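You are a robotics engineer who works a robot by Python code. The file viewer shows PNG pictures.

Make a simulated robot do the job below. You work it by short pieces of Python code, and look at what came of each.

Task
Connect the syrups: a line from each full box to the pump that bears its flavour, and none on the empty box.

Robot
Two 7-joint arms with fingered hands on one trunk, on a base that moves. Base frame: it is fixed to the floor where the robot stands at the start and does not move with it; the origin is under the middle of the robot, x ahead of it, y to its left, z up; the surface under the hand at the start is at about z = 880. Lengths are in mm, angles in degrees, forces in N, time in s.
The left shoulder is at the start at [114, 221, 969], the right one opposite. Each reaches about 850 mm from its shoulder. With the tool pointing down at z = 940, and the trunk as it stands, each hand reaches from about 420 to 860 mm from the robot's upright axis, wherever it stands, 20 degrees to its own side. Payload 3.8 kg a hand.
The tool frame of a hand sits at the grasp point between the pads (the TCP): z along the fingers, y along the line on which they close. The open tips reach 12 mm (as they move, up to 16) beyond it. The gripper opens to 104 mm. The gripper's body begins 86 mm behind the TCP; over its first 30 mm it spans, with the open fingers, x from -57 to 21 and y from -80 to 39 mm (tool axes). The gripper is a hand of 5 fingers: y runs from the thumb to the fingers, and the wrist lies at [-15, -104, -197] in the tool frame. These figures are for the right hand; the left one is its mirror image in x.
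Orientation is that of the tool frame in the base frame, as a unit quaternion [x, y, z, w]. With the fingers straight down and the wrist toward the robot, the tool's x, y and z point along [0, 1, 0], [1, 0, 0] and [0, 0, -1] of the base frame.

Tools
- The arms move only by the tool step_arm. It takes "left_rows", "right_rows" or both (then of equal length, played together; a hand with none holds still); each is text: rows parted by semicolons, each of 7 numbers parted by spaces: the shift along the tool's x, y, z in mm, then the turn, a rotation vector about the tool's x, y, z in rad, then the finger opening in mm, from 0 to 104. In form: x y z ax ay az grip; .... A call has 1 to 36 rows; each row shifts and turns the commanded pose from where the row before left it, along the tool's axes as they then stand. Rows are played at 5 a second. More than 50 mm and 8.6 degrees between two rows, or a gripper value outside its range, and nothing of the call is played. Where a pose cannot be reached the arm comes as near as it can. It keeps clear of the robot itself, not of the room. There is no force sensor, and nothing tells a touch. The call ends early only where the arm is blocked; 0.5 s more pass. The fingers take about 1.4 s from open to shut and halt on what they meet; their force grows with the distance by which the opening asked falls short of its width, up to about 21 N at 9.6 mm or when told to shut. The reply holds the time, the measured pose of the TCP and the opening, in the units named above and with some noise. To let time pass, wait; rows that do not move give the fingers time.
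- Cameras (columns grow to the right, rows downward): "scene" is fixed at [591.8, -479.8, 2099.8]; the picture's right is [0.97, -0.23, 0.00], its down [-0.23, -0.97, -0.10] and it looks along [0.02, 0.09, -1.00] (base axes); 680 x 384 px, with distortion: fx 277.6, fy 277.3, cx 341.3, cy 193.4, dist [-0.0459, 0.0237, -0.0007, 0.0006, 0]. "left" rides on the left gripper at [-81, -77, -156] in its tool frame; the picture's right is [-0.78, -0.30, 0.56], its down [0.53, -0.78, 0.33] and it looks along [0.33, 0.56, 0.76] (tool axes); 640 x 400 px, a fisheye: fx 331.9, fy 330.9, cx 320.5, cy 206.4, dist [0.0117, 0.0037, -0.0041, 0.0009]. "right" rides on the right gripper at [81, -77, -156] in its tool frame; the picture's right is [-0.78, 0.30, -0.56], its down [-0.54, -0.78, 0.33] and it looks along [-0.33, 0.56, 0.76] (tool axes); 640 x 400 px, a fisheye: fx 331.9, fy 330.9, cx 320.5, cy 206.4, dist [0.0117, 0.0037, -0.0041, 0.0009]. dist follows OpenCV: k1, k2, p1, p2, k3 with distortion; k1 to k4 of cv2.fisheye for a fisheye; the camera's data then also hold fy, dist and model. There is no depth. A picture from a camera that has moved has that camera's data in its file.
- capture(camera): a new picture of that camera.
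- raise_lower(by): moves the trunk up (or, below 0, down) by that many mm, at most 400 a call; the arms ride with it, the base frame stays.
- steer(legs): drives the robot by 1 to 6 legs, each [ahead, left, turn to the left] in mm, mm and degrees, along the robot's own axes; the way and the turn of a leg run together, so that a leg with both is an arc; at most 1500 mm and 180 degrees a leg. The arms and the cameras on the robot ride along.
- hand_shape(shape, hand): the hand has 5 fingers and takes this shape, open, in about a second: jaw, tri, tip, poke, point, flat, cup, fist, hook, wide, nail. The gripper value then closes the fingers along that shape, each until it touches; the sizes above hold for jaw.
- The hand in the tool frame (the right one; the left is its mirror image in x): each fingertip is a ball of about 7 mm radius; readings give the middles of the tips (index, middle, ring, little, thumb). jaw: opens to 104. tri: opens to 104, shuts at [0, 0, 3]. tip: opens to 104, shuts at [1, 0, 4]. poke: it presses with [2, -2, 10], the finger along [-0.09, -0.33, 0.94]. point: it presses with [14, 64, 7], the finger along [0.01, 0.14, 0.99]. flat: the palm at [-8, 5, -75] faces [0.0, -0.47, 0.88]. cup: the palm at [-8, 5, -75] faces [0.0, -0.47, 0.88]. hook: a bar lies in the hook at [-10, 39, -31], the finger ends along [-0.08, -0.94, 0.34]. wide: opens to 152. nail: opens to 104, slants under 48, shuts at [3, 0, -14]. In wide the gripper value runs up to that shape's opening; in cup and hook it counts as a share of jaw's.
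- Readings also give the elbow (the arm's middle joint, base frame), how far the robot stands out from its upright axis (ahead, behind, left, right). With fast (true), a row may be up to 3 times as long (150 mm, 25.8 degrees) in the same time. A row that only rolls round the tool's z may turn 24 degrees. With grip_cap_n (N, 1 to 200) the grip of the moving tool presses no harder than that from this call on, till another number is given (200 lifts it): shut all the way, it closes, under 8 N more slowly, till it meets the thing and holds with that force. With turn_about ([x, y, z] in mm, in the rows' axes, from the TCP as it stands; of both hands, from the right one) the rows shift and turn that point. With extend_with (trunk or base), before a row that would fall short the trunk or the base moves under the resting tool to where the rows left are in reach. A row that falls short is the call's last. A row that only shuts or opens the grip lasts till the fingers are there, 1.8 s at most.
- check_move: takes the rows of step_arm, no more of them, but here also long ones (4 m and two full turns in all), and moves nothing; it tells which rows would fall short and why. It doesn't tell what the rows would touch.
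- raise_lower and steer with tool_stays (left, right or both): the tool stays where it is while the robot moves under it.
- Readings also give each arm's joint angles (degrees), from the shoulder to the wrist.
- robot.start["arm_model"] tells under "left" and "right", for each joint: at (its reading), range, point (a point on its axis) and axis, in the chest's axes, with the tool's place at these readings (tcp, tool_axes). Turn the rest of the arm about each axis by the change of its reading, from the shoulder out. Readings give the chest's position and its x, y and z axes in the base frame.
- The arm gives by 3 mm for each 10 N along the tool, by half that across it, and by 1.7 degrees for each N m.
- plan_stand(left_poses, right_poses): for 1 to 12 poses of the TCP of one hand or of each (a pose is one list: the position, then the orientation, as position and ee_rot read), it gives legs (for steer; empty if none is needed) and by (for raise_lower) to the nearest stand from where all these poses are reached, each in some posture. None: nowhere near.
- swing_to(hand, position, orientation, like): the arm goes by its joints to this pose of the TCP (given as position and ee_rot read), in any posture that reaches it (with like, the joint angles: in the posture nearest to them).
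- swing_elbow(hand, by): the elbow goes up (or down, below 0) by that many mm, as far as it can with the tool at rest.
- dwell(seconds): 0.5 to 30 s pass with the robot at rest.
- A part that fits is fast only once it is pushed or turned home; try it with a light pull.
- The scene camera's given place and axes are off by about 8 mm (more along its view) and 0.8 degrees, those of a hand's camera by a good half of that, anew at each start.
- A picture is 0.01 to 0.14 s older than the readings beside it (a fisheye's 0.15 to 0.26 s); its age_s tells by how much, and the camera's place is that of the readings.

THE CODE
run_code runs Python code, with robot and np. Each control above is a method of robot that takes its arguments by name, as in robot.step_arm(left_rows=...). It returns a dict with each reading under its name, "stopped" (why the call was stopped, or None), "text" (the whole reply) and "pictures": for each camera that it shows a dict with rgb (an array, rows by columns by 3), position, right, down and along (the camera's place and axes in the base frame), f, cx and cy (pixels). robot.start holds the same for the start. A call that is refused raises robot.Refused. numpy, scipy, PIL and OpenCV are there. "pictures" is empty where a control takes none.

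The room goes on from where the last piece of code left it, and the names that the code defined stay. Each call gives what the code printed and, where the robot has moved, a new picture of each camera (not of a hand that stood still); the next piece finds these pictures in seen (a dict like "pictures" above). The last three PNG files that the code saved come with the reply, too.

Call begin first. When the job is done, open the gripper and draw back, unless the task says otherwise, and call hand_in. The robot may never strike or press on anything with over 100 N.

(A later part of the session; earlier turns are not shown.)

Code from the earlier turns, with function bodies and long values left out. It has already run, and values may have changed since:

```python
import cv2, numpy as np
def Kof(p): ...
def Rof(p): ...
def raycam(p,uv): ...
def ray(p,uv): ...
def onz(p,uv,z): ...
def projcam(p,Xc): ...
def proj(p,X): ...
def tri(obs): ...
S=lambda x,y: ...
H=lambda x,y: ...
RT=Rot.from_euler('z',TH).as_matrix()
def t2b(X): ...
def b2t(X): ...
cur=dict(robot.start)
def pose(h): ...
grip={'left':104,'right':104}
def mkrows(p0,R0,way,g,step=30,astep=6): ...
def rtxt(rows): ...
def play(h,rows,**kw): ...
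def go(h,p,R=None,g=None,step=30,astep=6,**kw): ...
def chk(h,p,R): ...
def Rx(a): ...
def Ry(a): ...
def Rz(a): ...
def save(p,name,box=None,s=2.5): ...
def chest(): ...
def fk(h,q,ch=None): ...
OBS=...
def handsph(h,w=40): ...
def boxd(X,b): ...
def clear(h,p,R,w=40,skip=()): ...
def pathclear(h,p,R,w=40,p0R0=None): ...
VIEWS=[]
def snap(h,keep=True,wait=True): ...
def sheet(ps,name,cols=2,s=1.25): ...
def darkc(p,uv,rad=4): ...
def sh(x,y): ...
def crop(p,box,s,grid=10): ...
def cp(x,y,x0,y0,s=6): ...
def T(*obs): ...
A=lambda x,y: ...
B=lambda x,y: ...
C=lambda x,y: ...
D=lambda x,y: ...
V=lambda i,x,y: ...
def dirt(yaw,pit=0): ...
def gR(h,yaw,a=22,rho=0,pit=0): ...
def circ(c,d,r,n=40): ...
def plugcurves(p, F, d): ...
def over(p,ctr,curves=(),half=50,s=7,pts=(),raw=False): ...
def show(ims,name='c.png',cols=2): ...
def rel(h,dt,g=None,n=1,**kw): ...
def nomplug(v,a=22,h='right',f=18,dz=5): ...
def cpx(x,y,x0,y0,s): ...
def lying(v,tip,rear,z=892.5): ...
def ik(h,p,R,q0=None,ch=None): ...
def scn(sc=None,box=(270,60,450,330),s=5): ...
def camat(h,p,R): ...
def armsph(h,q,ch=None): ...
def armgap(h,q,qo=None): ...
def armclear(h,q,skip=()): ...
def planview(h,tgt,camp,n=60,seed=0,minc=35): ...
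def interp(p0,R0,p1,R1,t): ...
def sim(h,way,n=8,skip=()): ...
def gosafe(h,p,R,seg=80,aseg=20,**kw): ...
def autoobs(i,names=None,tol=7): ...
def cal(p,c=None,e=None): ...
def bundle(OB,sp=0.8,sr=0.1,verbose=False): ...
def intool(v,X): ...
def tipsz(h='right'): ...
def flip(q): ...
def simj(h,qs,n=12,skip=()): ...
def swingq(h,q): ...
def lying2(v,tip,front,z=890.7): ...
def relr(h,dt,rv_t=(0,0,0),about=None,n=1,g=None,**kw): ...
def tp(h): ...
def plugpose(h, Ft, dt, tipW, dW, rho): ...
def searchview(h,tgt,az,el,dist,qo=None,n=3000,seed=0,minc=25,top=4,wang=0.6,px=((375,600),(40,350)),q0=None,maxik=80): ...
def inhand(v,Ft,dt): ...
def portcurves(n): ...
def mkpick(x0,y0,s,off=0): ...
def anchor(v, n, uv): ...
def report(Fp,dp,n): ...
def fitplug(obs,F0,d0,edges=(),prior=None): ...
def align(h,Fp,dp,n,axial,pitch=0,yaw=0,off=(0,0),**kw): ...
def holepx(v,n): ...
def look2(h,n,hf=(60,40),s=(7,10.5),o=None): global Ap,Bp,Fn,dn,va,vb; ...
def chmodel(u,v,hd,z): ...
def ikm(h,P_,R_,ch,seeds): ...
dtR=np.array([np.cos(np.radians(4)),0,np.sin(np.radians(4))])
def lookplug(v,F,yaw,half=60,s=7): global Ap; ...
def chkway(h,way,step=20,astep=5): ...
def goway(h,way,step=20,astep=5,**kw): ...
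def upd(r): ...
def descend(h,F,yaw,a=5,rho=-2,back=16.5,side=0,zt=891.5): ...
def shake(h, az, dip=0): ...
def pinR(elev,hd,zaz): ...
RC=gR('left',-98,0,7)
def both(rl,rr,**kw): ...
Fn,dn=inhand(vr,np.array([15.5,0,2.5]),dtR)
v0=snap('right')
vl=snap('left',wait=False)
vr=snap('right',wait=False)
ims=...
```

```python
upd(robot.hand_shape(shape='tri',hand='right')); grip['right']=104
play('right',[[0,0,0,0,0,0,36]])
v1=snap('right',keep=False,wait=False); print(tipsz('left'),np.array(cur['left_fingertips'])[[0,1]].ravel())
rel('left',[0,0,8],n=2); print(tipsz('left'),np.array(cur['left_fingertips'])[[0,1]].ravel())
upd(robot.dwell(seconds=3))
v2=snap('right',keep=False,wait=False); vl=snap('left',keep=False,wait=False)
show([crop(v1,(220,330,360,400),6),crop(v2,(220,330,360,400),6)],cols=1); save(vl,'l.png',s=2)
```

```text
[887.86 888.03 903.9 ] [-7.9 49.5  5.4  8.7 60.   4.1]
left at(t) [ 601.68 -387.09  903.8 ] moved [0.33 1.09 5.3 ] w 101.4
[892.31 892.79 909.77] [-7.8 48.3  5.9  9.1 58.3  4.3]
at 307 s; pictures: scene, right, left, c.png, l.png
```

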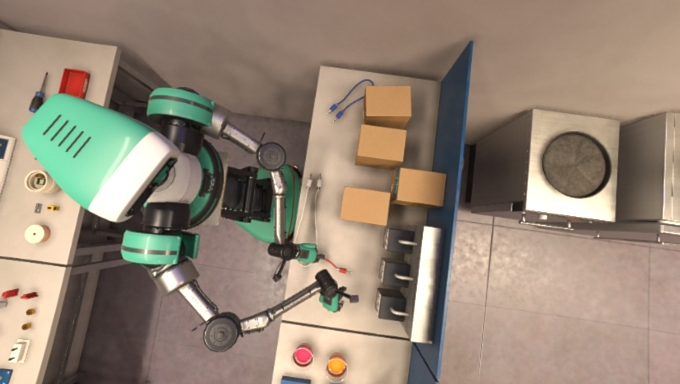

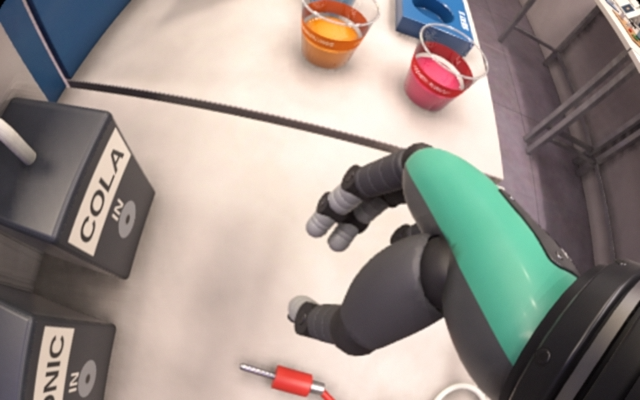

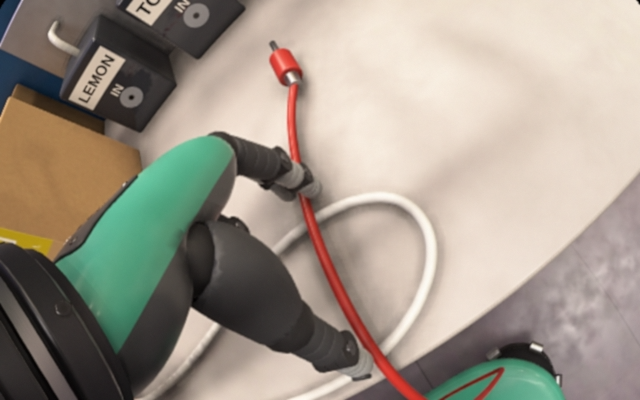

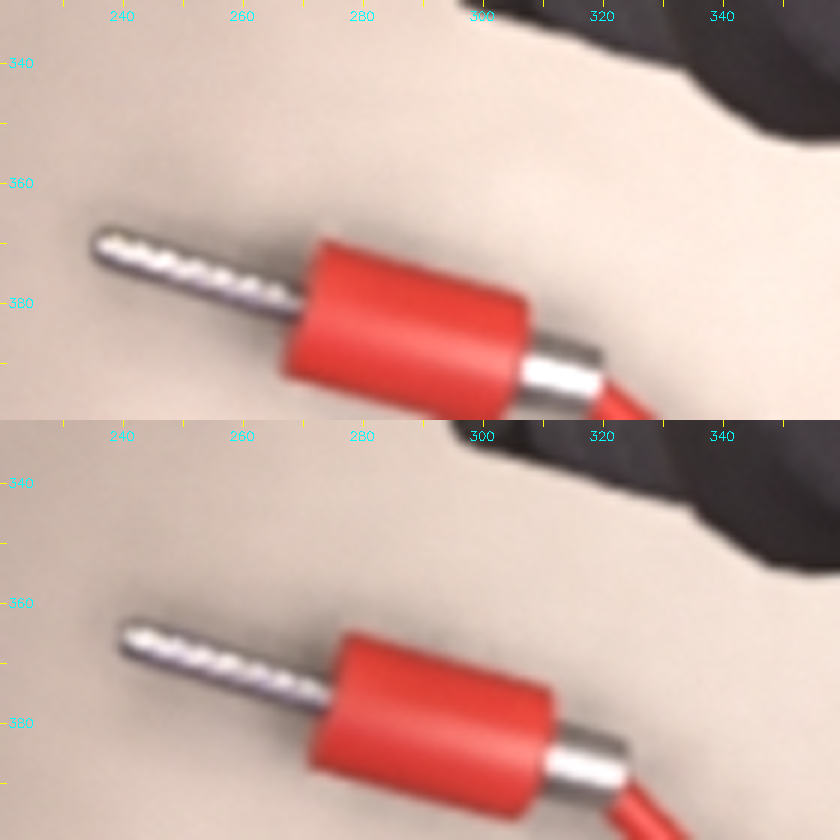

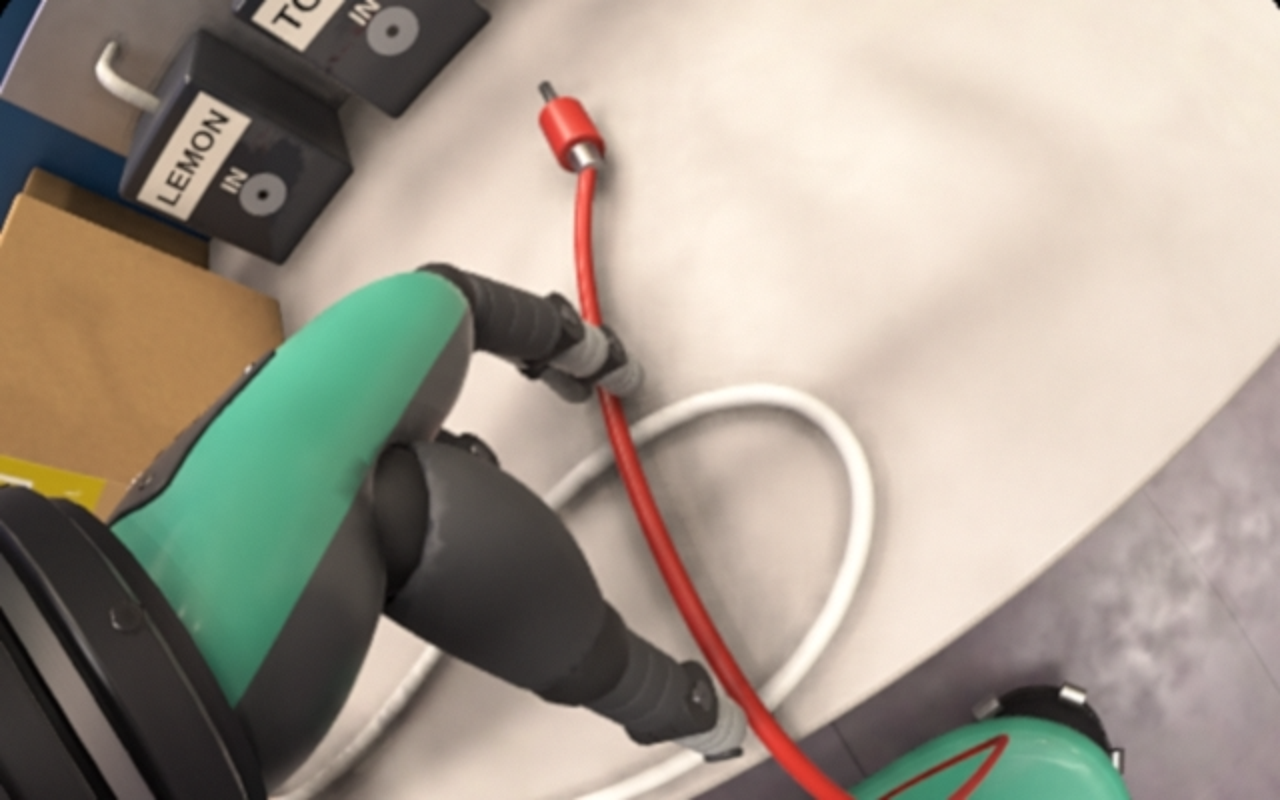

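```python
rel('left',[0,0,-6.5],n=2); print(tipsz('left'))
def ontoolx(v,uv,x):
    q=cal(v); o=intool(v,q['position']); d=ray(q,uv)@v['tR']; t=(x-o[0])/d[:,0]; return o+d*t[:,None]
v=[p for p in VIEWS if p['cam']=='left' and abs(p['tips'][0][1]-58)<2 and abs(p['tips'][2][2]+55)<5][0]; print(v['id'],v['tips'][0])
show([crop(v,(190,110,350,230),6),crop(VIEWS[4],(190,110,350,240),6)],cols=1)
print(ontoolx(v,[(222,150),(282,163),(299,171),(307,176)],-9))
print(ontoolx(VIEWS[4],[(222,150),(283,170),(308,198),(320,213)],-9),VIEWS[4]['tips'][0])
```

```text
left at(t) [ 601.55 -388.42  898.7 ] moved [ 0.3  -1.06 -5.4 ] w 100.6
[887.92 888.25 904.53]
Traceback (most recent call last):
  File "code86", line 5, in <module>
    v=[p for p in VIEWS if p['cam']=='left' and abs(p['tips'][0][1]-58)<2 and abs(p['tips'][2][2]+55)<5][0]; print(v['id'],v['tips'][0])
                                                    ~^^^^^^^^
KeyError: 'tips'
at 308 s; pictures: scene, left
```

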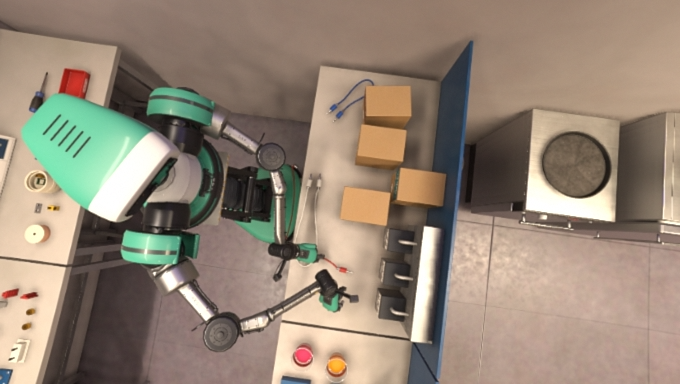

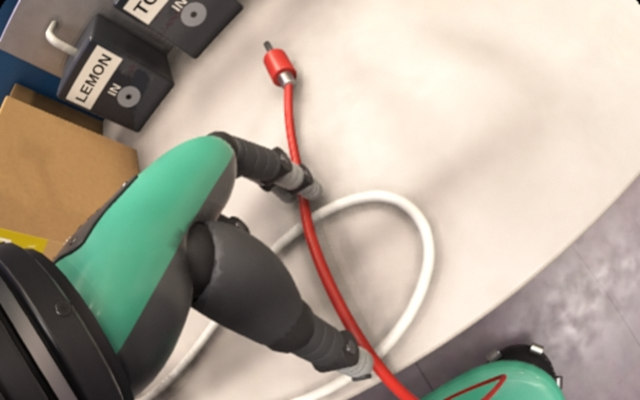

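```python
v=[p for p in VIEWS if 'tips' in p and p['cam']=='left' and abs(p['tips'][0][1]-58)<2 and abs(p['tips'][2][2]+55)<5][0]; print(v['id'],v['tips'][0])
show([crop(v,(190,110,350,230),6),crop(VIEWS[4],(190,110,350,240),6)],cols=1)
print(ontoolx(v,[(222,150),(282,163),(299,171),(307,176)],-9))
print(ontoolx(VIEWS[4],[(222,150),(283,170),(308,198),(320,213)],-9),VIEWS[4]['tips'][0])
```

```text
57 [-9.1 58.3  3.8]
[[ -9.    31.59 -73.21]
 [ -9.    53.19 -23.34]
 [ -9.    56.99  -5.18]
 [ -9.    57.51   3.7 ]]
[[ -9.    32.86 -72.05]
 [ -9.    48.1  -23.29]
 [ -9.    35.78  -4.36]
 [ -9.    28.05   4.38]] [-8.5 27.2  4.2]
at 308 s; pictures: c.png
```

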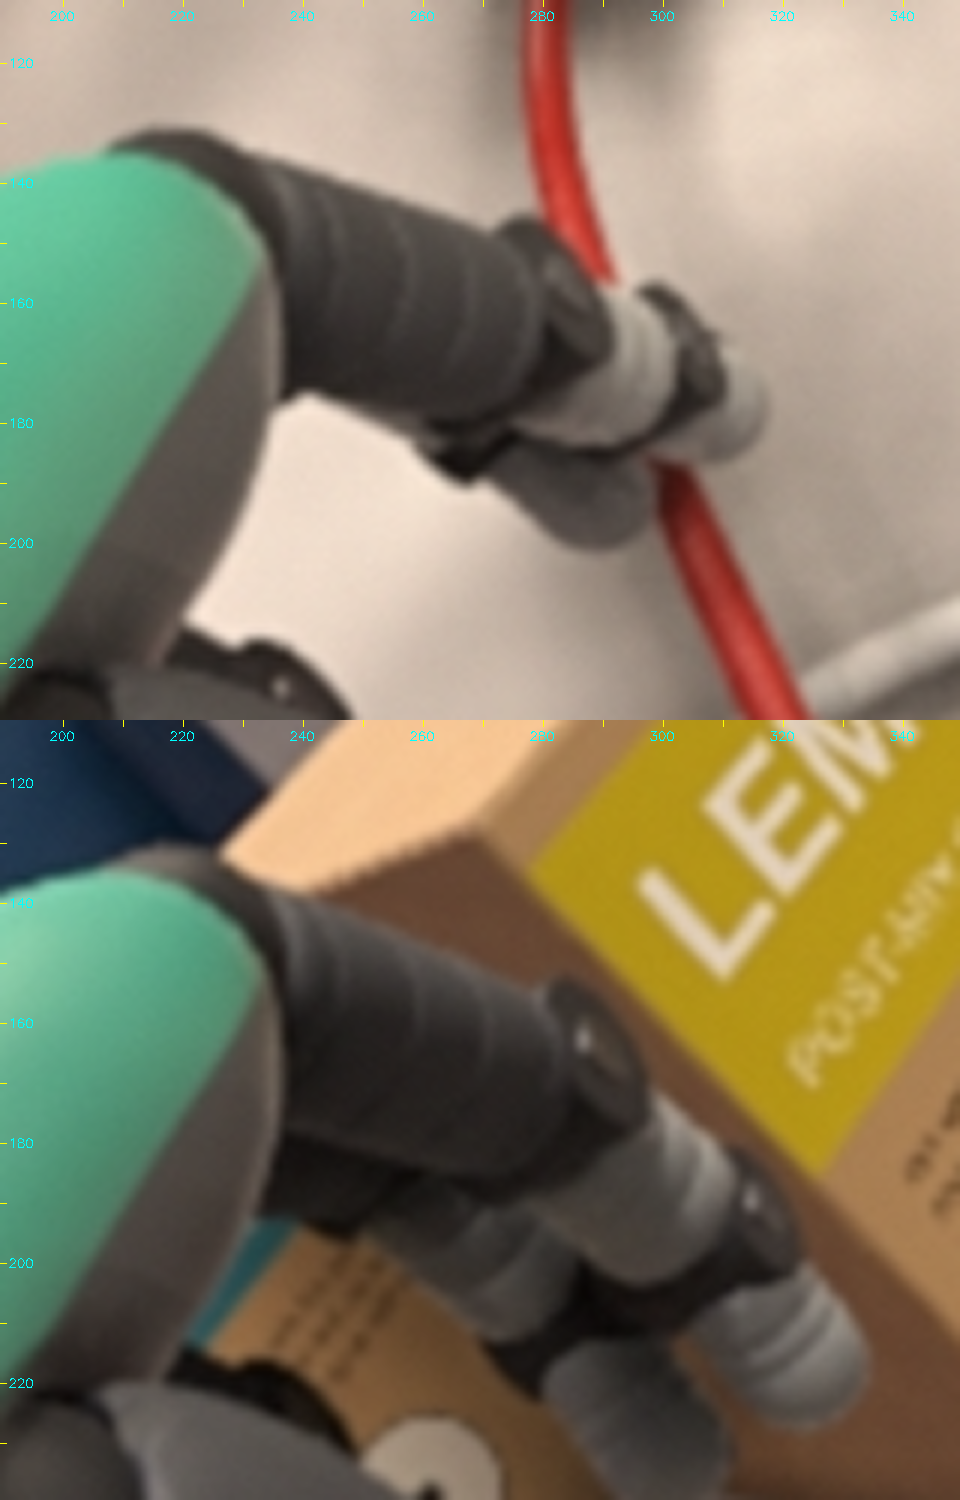

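```python
p0=pose('left')[0]; p1=pose('right')[0]
r=upd(robot.raise_lower(by=-120,tool_stays='both')); print(b2t(pose('left')[0]-p0),b2t(pose('right')[0]-p1),b2t(cur['chest position']),cur['left_joint angles'],cur['right_joint angles'],tipsz('left'))
vr=snap('right'); 
F=np.array([780,-435,890.7]);yaw=-5
lookplug(vr,F,yaw)
```

```text
[0.92 0.67 0.5 ] [1.58 0.07 1.1 ] [ 202.33 -166.02 1168.4 ] [80.5, -12.7, -86.2, 81.7, -137.5, 91.2, -97.5] [108.8, 57.0, -101.6, 95.5, 65.3, -98.7, 147.1] [888.9  888.77 905.03]
crop origin 206 280 scale 7
at 311 s; pictures: scene, c.png
```

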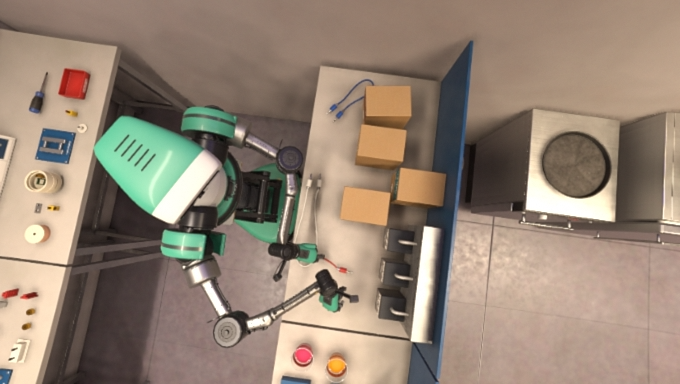

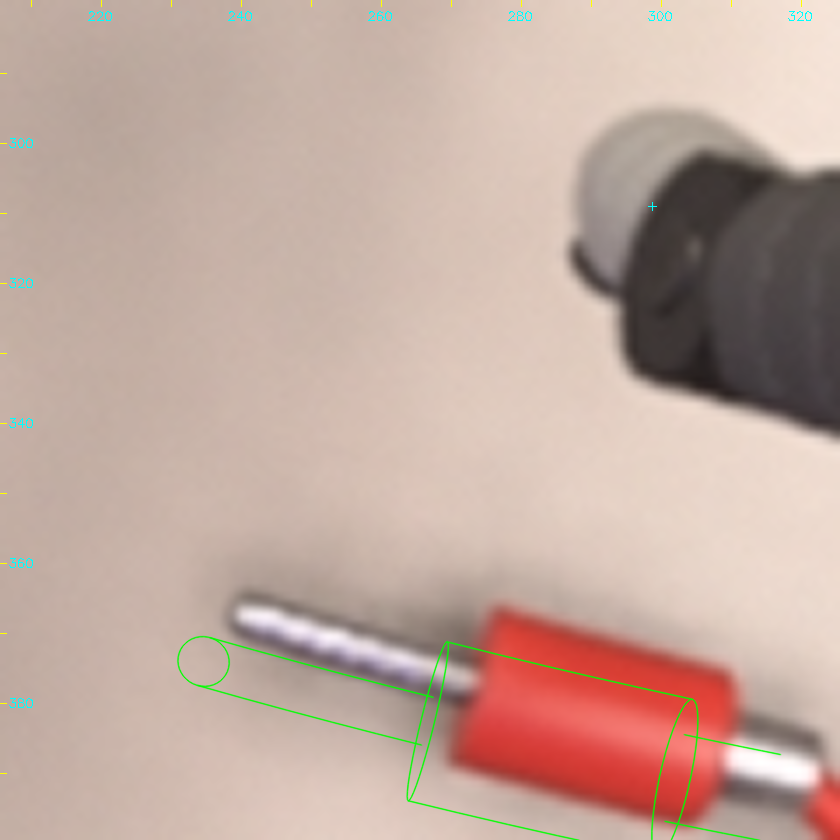

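```python
F,yaw=lying(vr,Ap(252,614),Ap(720,748),z=890.7); print(F,yaw)
hov=F-16*dirt(yaw); hov[2]=925
wr=[(t2b(hov),gR('right',yaw,5,-2))]
wr2=[(t2b([790,-480,897]),gR('right',-15,5,0)),(t2b([830,-530,894]),gR('right',-12,5,0))]
sim('right',wr+wr2,skip=('table',)); print(chkway('right',wr+wr2))
def barR(az):
    z=dirt(az); y=np.array([0,0,-1.]); return RT@np.stack([np.cross(y,z),y,z],1)
qR=np.array(cur['right_joint angles'])
for w in wr+wr2: qR=ik('right',*w,qR)[0]
keep=cur['right_joint angles']; cur['right_joint angles']=list(qR)
RB=barR(-75)
wl=[(t2b([600,-380,935]),RC),(t2b([620,-410,975]),interp(np.zeros(3),RC,np.zeros(3),RB,0.5)[1]),(t2b([665,-470,985]),RB),(t2b([665,-470,950]),RB)]
sim('left',wl,skip=('table',)); cur['right_joint angles']=keep
```

```text
len 57.4784697083001
[ 775.17 -440.64  890.7 ] -7.375559624693115
to [ 759.3  -438.58  925.  ] ikerr 0.0 gap 31 (np.float64(52.6), 'lemon') elbow vmax -535 q [ 103.   37. -106.   83.   69. -107.  144.]
to [ 790. -480.  897.] ikerr 0.0 gap 33 (np.float64(14.4), 'pumps') elbow vmax -525 q [  99.   35. -106.   69.   70. -102.  141.]
to [ 830. -530.  894.] ikerr 0.0 gap 32 (np.float64(-18.4), 'pumps') elbow vmax -510 q [  97.   31. -107.   53.   68.  -95.  127.]
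True
to [ 600. -380.  935.] ikerr 0.0 gap 6 (np.float64(123.6), 'lemon') elbow vmax -28 q [  83.  -12.  -82.   84. -135.   95.  -99.]
to [ 620. -410.  975.] ikerr 0.0 gap -14 (np.float64(101.4), 'lemon') elbow vmax -3 q [  67.   -7.  -60.   84. -129.   90.  -60.]
to [ 665. -470.  985.] ikerr 0.0 gap 41 (np.float64(49.1), 'lemon') elbow vmax -4 q [  46.  -14.  -49.   84. -142.   67.  -16.]
to [ 665. -470.  950.] ikerr 0.0 gap 50 (np.float64(49.1), 'lemon') elbow vmax -28 q [  43.  -13.  -51.   82. -142.   63.  -19.]
at 311 s; pictures: scene
```

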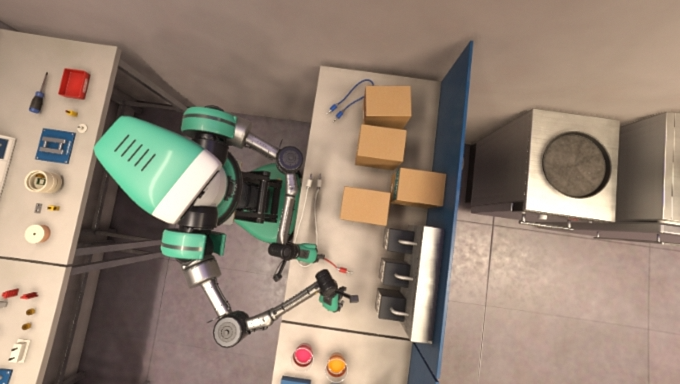

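```python
print('tonic top FL',T(V(7,1042,108),V(9,1037,629),V(8,285,608)) if False else '')
show([crop(VIEWS[12],(140,0,420,240),3.2),crop(VIEWS[7],(130,0,410+30,240),3.2)[:,:896],crop(VIEWS[9],(130,0,410,240),3.2),crop(VIEWS[8],(160,0,440,240),3.2)])
```

```text
tonic top FL
at 311 s; pictures: c.png
```

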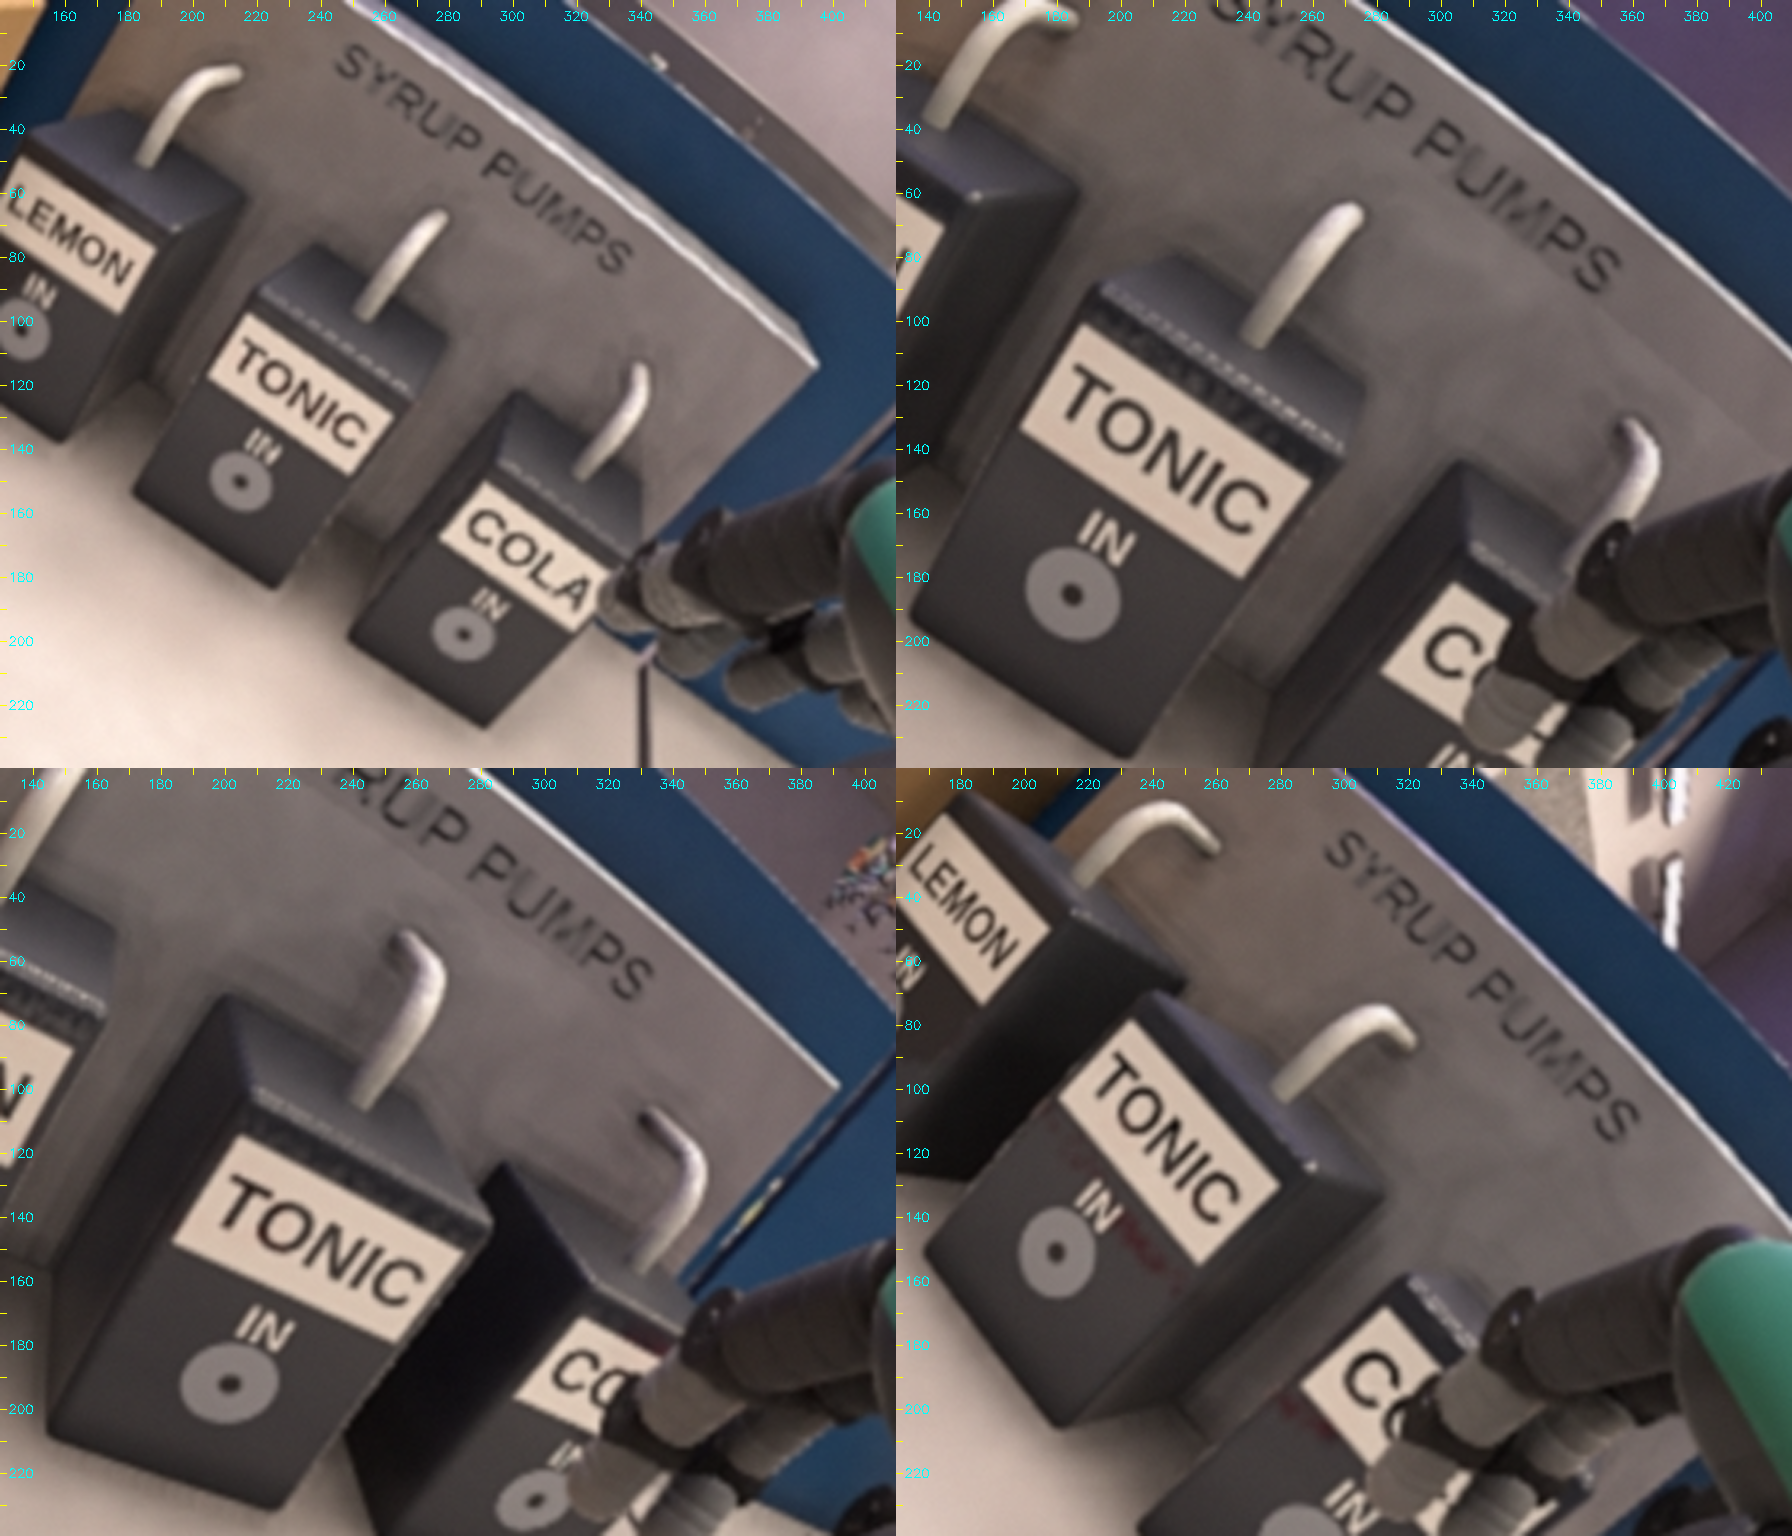

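```python
a=lambda x,y:(12,cpx(x,y,140,0,3.2)); b=lambda x,y:(7,cpx(x-896,y,130,0,3.2)); c=lambda x,y:(9,cpx(x,y-768,130,0,3.2)); d=lambda x,y:(8,cpx(x-896,y-768,160,0,3.2))
print('top FL',T(a(262,290),b(1102,285),c(256,1092),d(1150,990)))
print('top FR',T(a(415,392),b(1346,452),c(493,1222),d(1311,1167)))
print('top BL',T(a(316,243),b(1178,255),c(222,995)))
print('tube foot',T(a(364,316),b(1252,342),c(362,1103),d(1280,1097)))
print('tube end',T(a(438,217),b(1348,213),c(400,941),d(1410,1045)))
print('panel TR',T(a(819,367),c(840,1086),V(7,1338,162),V(6,496,140)))
print('bottom FL',T(a(133,490),b(910,617),c(47,1432),d(923,1252)),'FR',T(a(275,590),b(1130,758),c(278,1512),d(1060,1430)))
```

```text
top FL (array([ 918.9 , -365.91, 1009.02]), np.float64(1.1))
top FR (array([ 919.45, -449.2 , 1009.58]), np.float64(1.4))
top BL (array([1016.21, -365.58, 1007.96]), np.float64(0.8))
tube foot (array([ 960.84, -409.48, 1010.76]), np.float64(0.7))
tube end (array([1021.52, -408.56, 1055.84]), np.float64(1.0))
panel TR (array([1014.93, -606.69, 1119.99]), np.float64(0.9))
bottom FL (array([ 921.92, -364.17,  882.54]), np.float64(0.7)) FR (array([ 920.03, -450.76,  882.9 ]), np.float64(0.7))
at 311 s; pictures: none, as the robot has not moved
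```

```python
OBS['pumps']=(917,1100,-580,-235,880,1010); OBS['panel']=(1014,1100,-610,-205,880,1121)
for k,vv in (('t1',-279),('t2',-409),('t3',-539)): OBS[k]=(953,1016,vv-7,vv+7,1000,1063)
wr2=[(t2b([790,-480,896]),gR('right',-15,5,0)),(t2b([825,-530,894]),gR('right',-12,5,0))]
sim('right',wr+wr2,skip=('table',))
goway('right',wr)
vr=snap('right'); lookplug(vr,F,yaw)
```

```text
to [ 759.3  -438.58  925.  ] ikerr 0.0 gap 31 (np.float64(52.6), 'lemon') elbow vmax -535 q [ 103.   37. -106.   83.   69. -107.  144.]
to [ 790. -480.  896.] ikerr 0.0 gap 33 (np.float64(39.3), 'pumps') elbow vmax -525 q [  99.   35. -106.   68.   70. -102.  141.]
to [ 825. -530.  894.] ikerr 0.0 gap 34 (np.float64(22.6), 'pumps') elbow vmax -517 q [  98.   33. -107.   56.   68.  -95.  128.]
right at [ 761.9  -440.31  925.5 ] err [ 2.59 -1.72  0.5 ] ang 0.24 elbow [ 495.81 -539.88 1183.6 ] q [101.5, 37.0, -105.1, 82.8, 68.6, -107.1, 143.3]
crop origin 212 209 scale 7
at 313 s; pictures: scene, right, c.png
```

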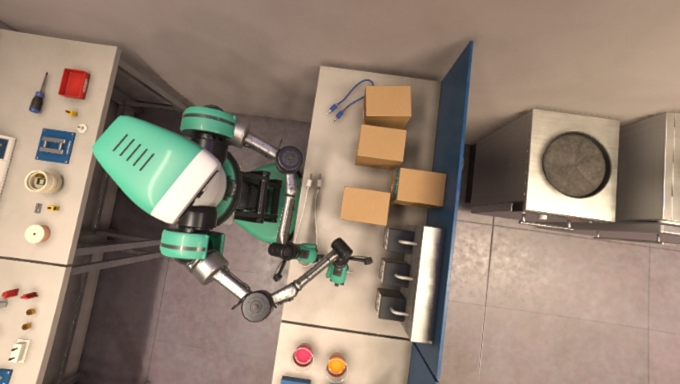

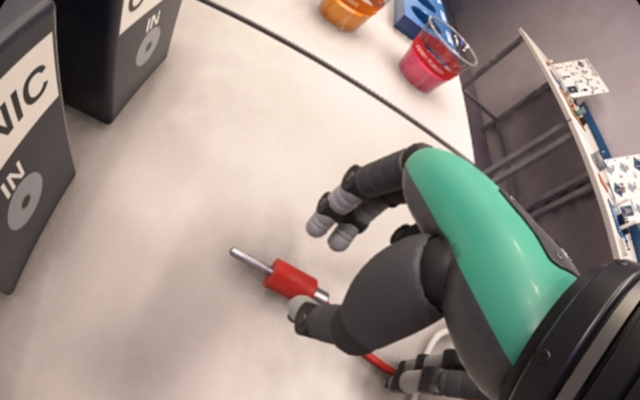

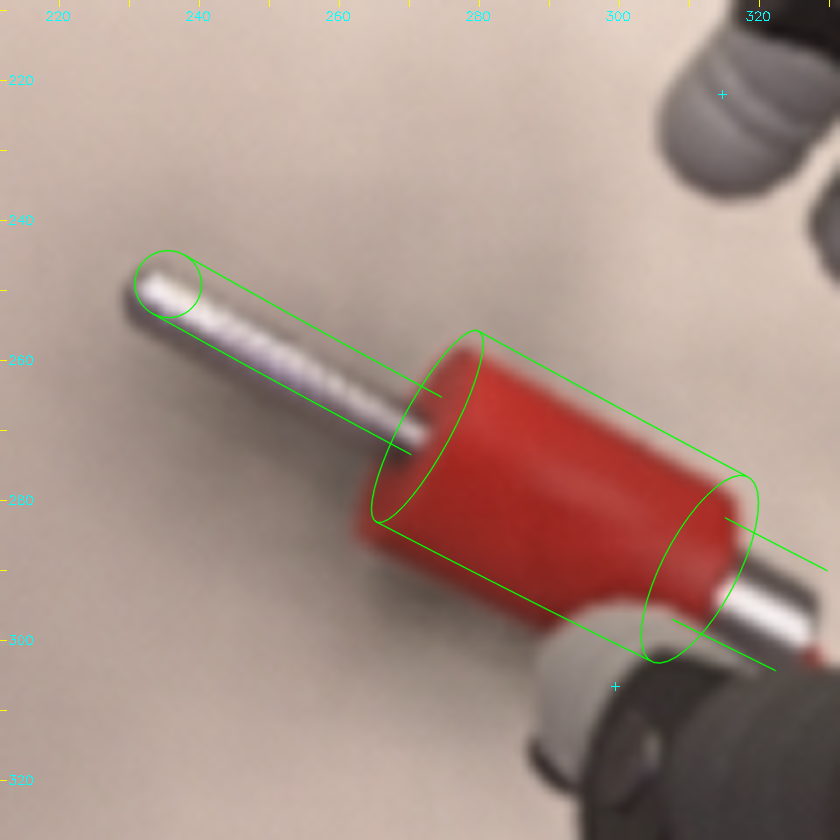

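```python
F=F+2.0*dirt(yaw+90)+0.5*dirt(yaw)
descend('right',F,yaw,zt=892.3)
v=snap('right',wait=False); lookplug(v,F,yaw)
```

```text
right at(t) [ 757.61 -436.38  914.8 ] err [-1.96  0.22 -0.2 ] ang 0.30 w 35.5 q [100.3, 36.6, -105.4, 83.0, 67.9, -106.7, 144.5]
right at(t) [ 760.09 -436.71  899.9 ] moved [  2.48  -0.33 -14.9 ] w 35.5
right at(t) [ 758.73 -435.95  891.8 ] moved [-1.36  0.76 -8.1 ] w 35.5
tips z [889.41 887.47 887.55] err [ 0.84 -0.65]
crop origin 231 191 scale 7
at 316 s; pictures: scene, right, c.png
```

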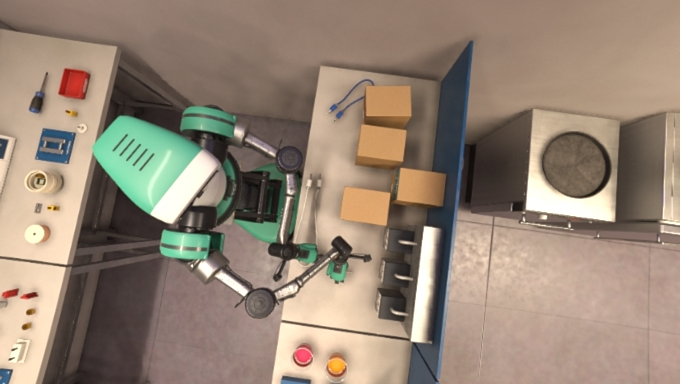

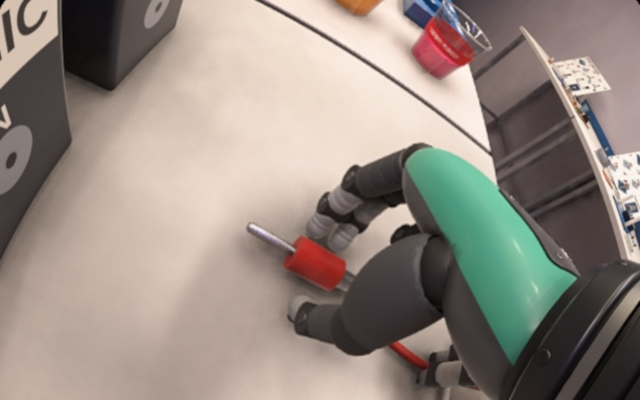

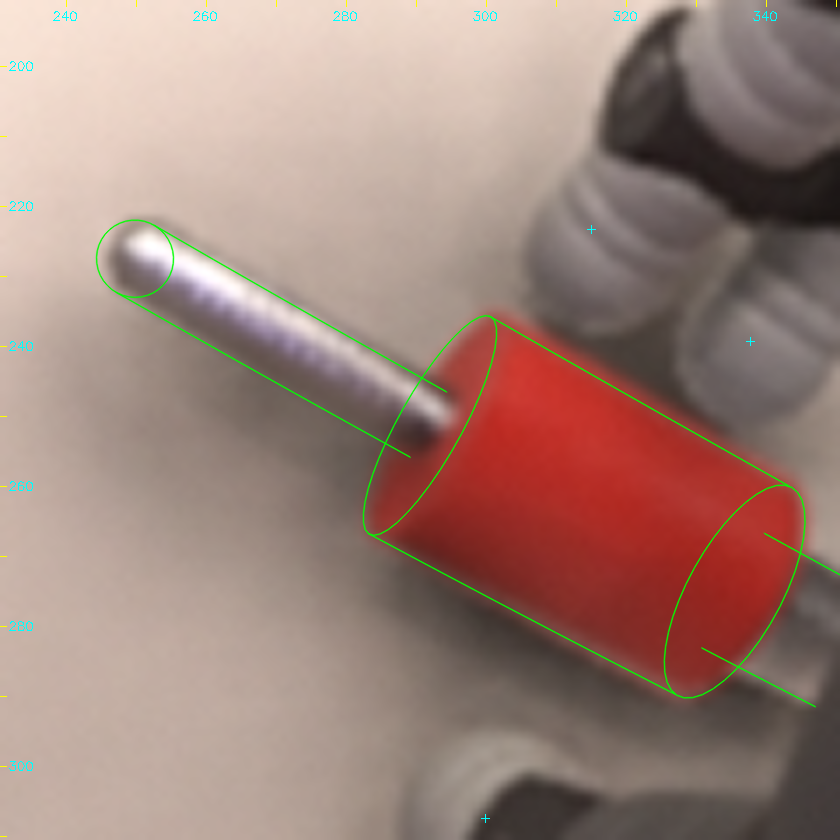

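```python
rel('right',[0,-1.5,1.5])
play('right',[[0,0,0,0,0,0,23]]); play('right',[[0,0,0,0,0,0,0]],grip_cap_n=10); tp('right')
rel('left',[0,0,6.5])
wr2=[(t2b([785,-470,895.5]),gR('right',-20,5,0)),(t2b([825,-528,895]),gR('right',-20,5,0))]
goway('right',wr2,step=14); tp('right'); print(tipsz('left'))
vr=snap('right',wait=False); vl=snap('left',wait=False); Fn,dn=inhand(vr,np.array([16,0,2.5]),dtR)
show([over(vr,Fn,plugcurves(cal(vr),Fn,dn),half=60,s=6)]); scn(box=(230,140,410,320),s=5)
```

```text
right at(t) [ 760.34 -435.98  892.5 ] moved [ 1.62 -0.02  0.7 ] w 34.2
right w 17.0 [  8.8  13.5   4.   -9.4  16.1   4.   -0.7 -16.6   3.4] t 318.9
left at(t) [ 602.85 -387.07  903.4 ] moved [0.44 0.81 4.5 ] w 101.0
right at [ 823.92 -526.82  894.8 ] err [-1.08  1.18 -0.2 ] ang 0.39 elbow [ 515.8  -501.57 1152.9 ] q [95.9, 29.2, -104.2, 48.7, 68.4, -99.2, 131.8]
right w 14.8 [  9.6  14.8   5.3  -8.8  13.9   4.3   0.2 -17.2   3.3] t 322.0
[892.44 893.8  909.73]
crop origin 234 193 scale 6
at 323 s; pictures: scene, right, left, c.png, s.png
```

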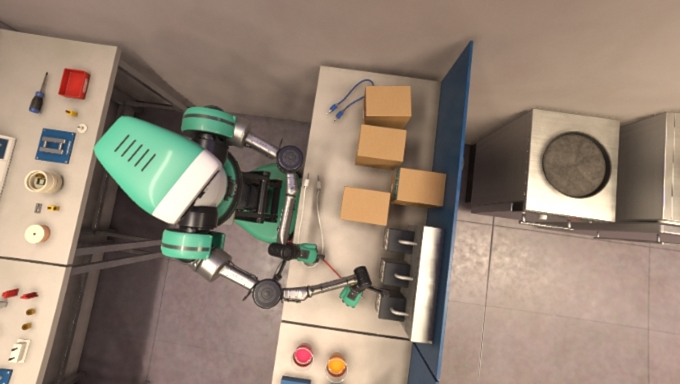

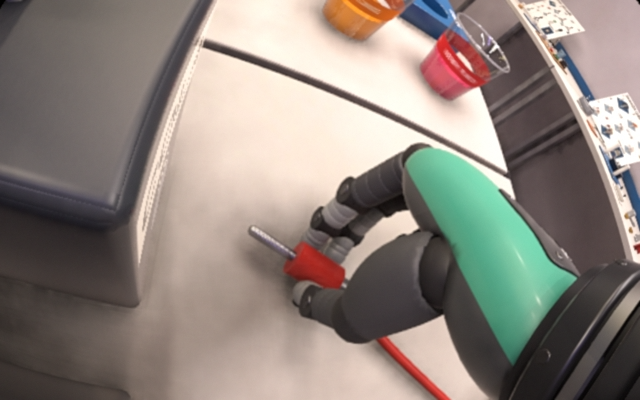

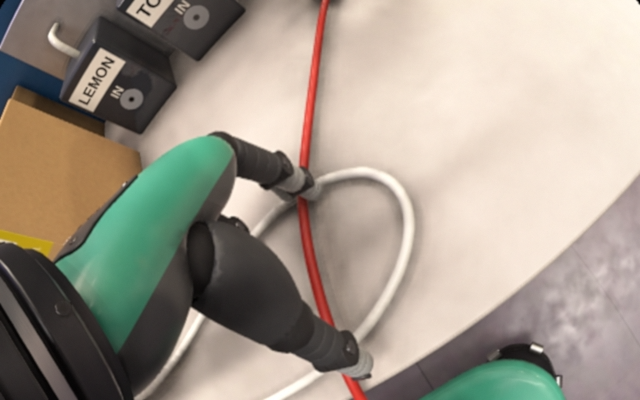

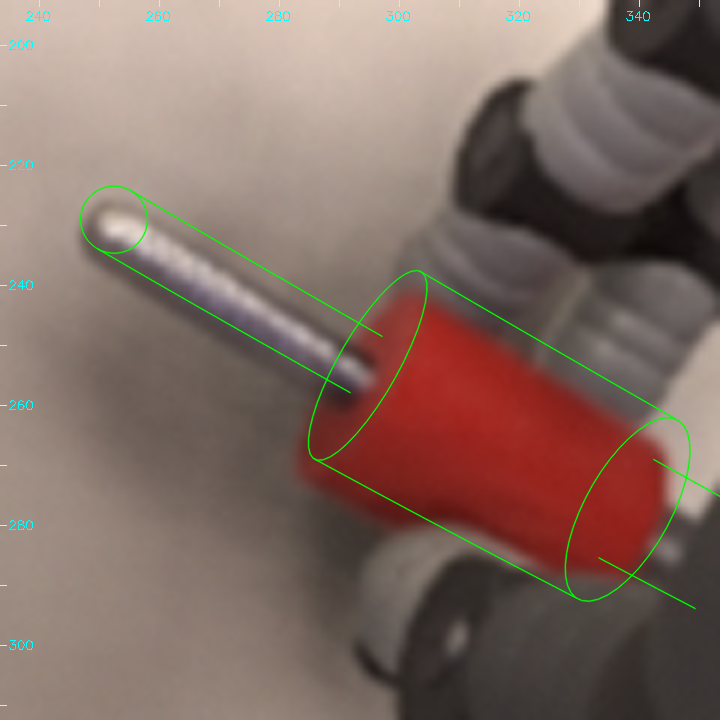

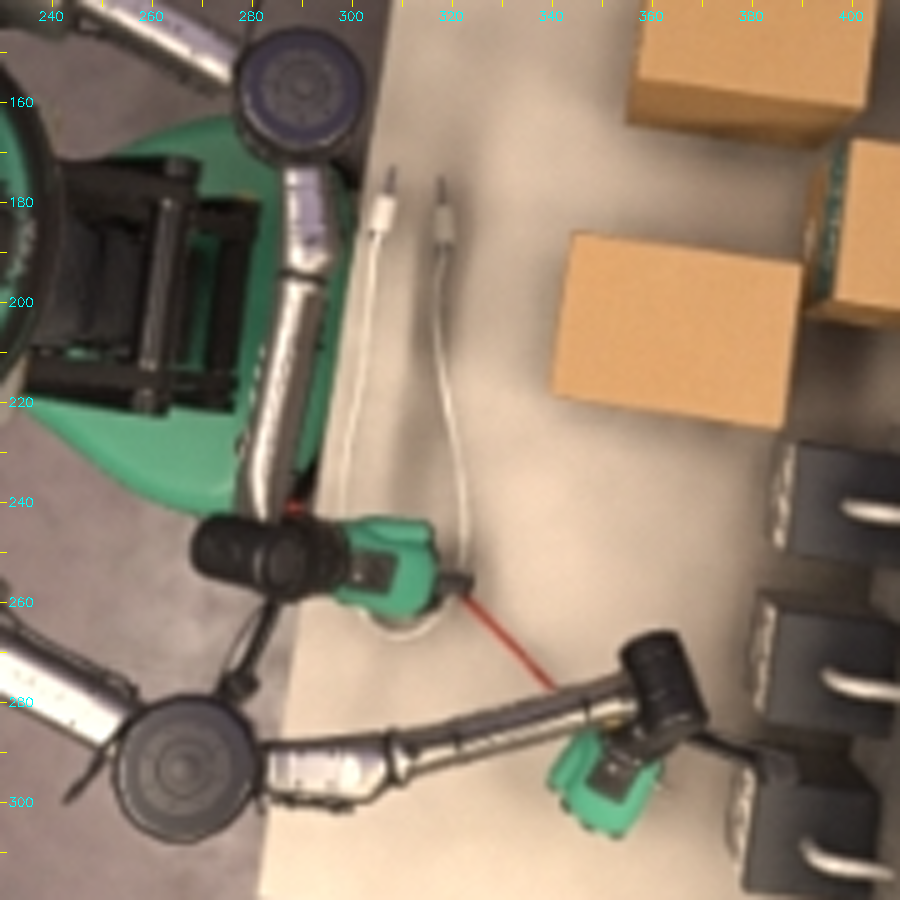

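```python
RM=interp(np.zeros(3),RC,np.zeros(3),RB,0.5)[1]
wl=[(t2b([601,-375,925]),RC,90),(t2b([625,-340,955]),RM,96),(t2b([660,-400,980]),RB,104),(t2b([700,-472,978]),RB,104)]
sim('left',[w[:2] for w in wl],skip=('table',)); print(chkway('left',wl,25,8))
for w in wl: print(clear('left',w[0],w[1],104))
```

```text
to [ 601. -375.  925.] ikerr 0.0 gap 10 (np.float64(118.9), 'lemon') elbow vmax -21 q [  84.  -10.  -85.   85. -134.   93.  -97.]
to [ 625. -340.  955.] ikerr 0.0 gap 2 (np.float64(53.7), 'lemon') elbow vmax 68 q [  65.    7.  -62.   96. -124.   88.  -61.]
to [ 660. -400.  980.] ikerr 0.0 gap 81 (np.float64(-5.4), 'lemon') elbow vmax 67 q [  44.   -1.  -49.   98. -135.   68.  -15.]
to [ 700. -472.  978.] ikerr 0.0 gap 42 (np.float64(-2.4), 'lemon') elbow vmax 25 q [  52.  -14.  -50.   75. -135.   62.  -19.]
True
[(np.float64(24.8), 'table', 0), (np.float64(118.9), 'lemon', 10)]
[(np.float64(19.4), 'table', 1), (np.float64(53.7), 'lemon', 14)]
[(np.float64(0.2), 'lemon', 20), (np.float64(12.0), 'table', 3)]
[(np.float64(10.0), 'table', 3), (np.float64(48.4), 'lemon', 20)]
at 323 s; pictures: scene
```

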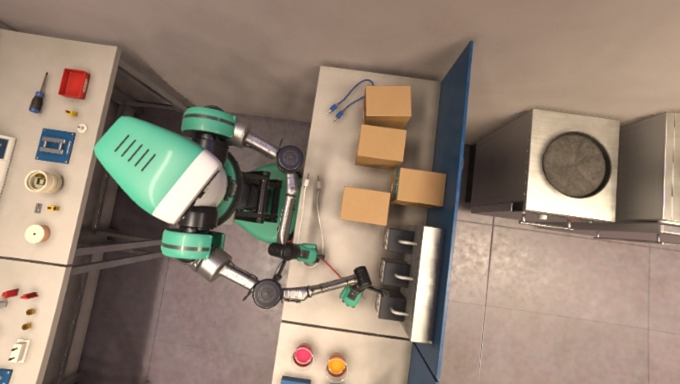

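```python
wl=[(t2b([601,-375,925]),RC,90),(t2b([620,-350,955]),RM,96),(t2b([635,-430,982]),RB,104),(t2b([670,-472,980]),RB,104),(t2b([700,-474,975]),RB,104)]
sim('left',[w[:2] for w in wl],skip=('table',))
goway('left',wl,step=25,astep=8); tp('right'); print(tipsz('left'))
vl=snap('left',wait=False); save(vl,'l.png',s=2); scn(box=(230,140,410,320),s=5)
```

```text
to [ 601. -375.  925.] ikerr 0.0 gap 10 (np.float64(118.9), 'lemon') elbow vmax -21 q [  84.  -10.  -85.   85. -134.   93.  -97.]
to [ 620. -350.  955.] ikerr 0.0 gap 1 (np.float64(63.8), 'lemon') elbow vmax 60 q [  65.    5.  -62.   96. -125.   88.  -60.]
to [ 635. -430.  982.] ikerr 0.0 gap 71 (np.float64(26.5), 'lemon') elbow vmax 57 q [  43.   -4.  -52.   98. -140.   69.  -11.]
to [ 670. -472.  980.] ikerr 0.0 gap 48 (np.float64(33.6), 'lemon') elbow vmax 8 q [  48.  -12.  -52.   82. -139.   64.  -15.]
to [ 700. -474.  975.] ikerr 0.0 gap 44 (np.float64(49.2), 'lemon') elbow vmax -27 q [  51.  -14.  -50.   74. -136.   61.  -20.]
left at [ 700.07 -473.46  973.1 ] err [ 0.07  0.54 -1.9 ] ang 0.23 elbow [ 505.12   17.37 1050.8 ] q [72.3, -2.9, -75.6, 74.7, -114.6, 44.4, -4.3]
right w 14.9 [  8.1  14.4   5.   -8.5  14.4   4.2  -0.4 -15.5   3. ] t 328.1
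[ 915.27  915.83 1032.7 ]
at 328 s; pictures: scene, left, l.png, s.png
```

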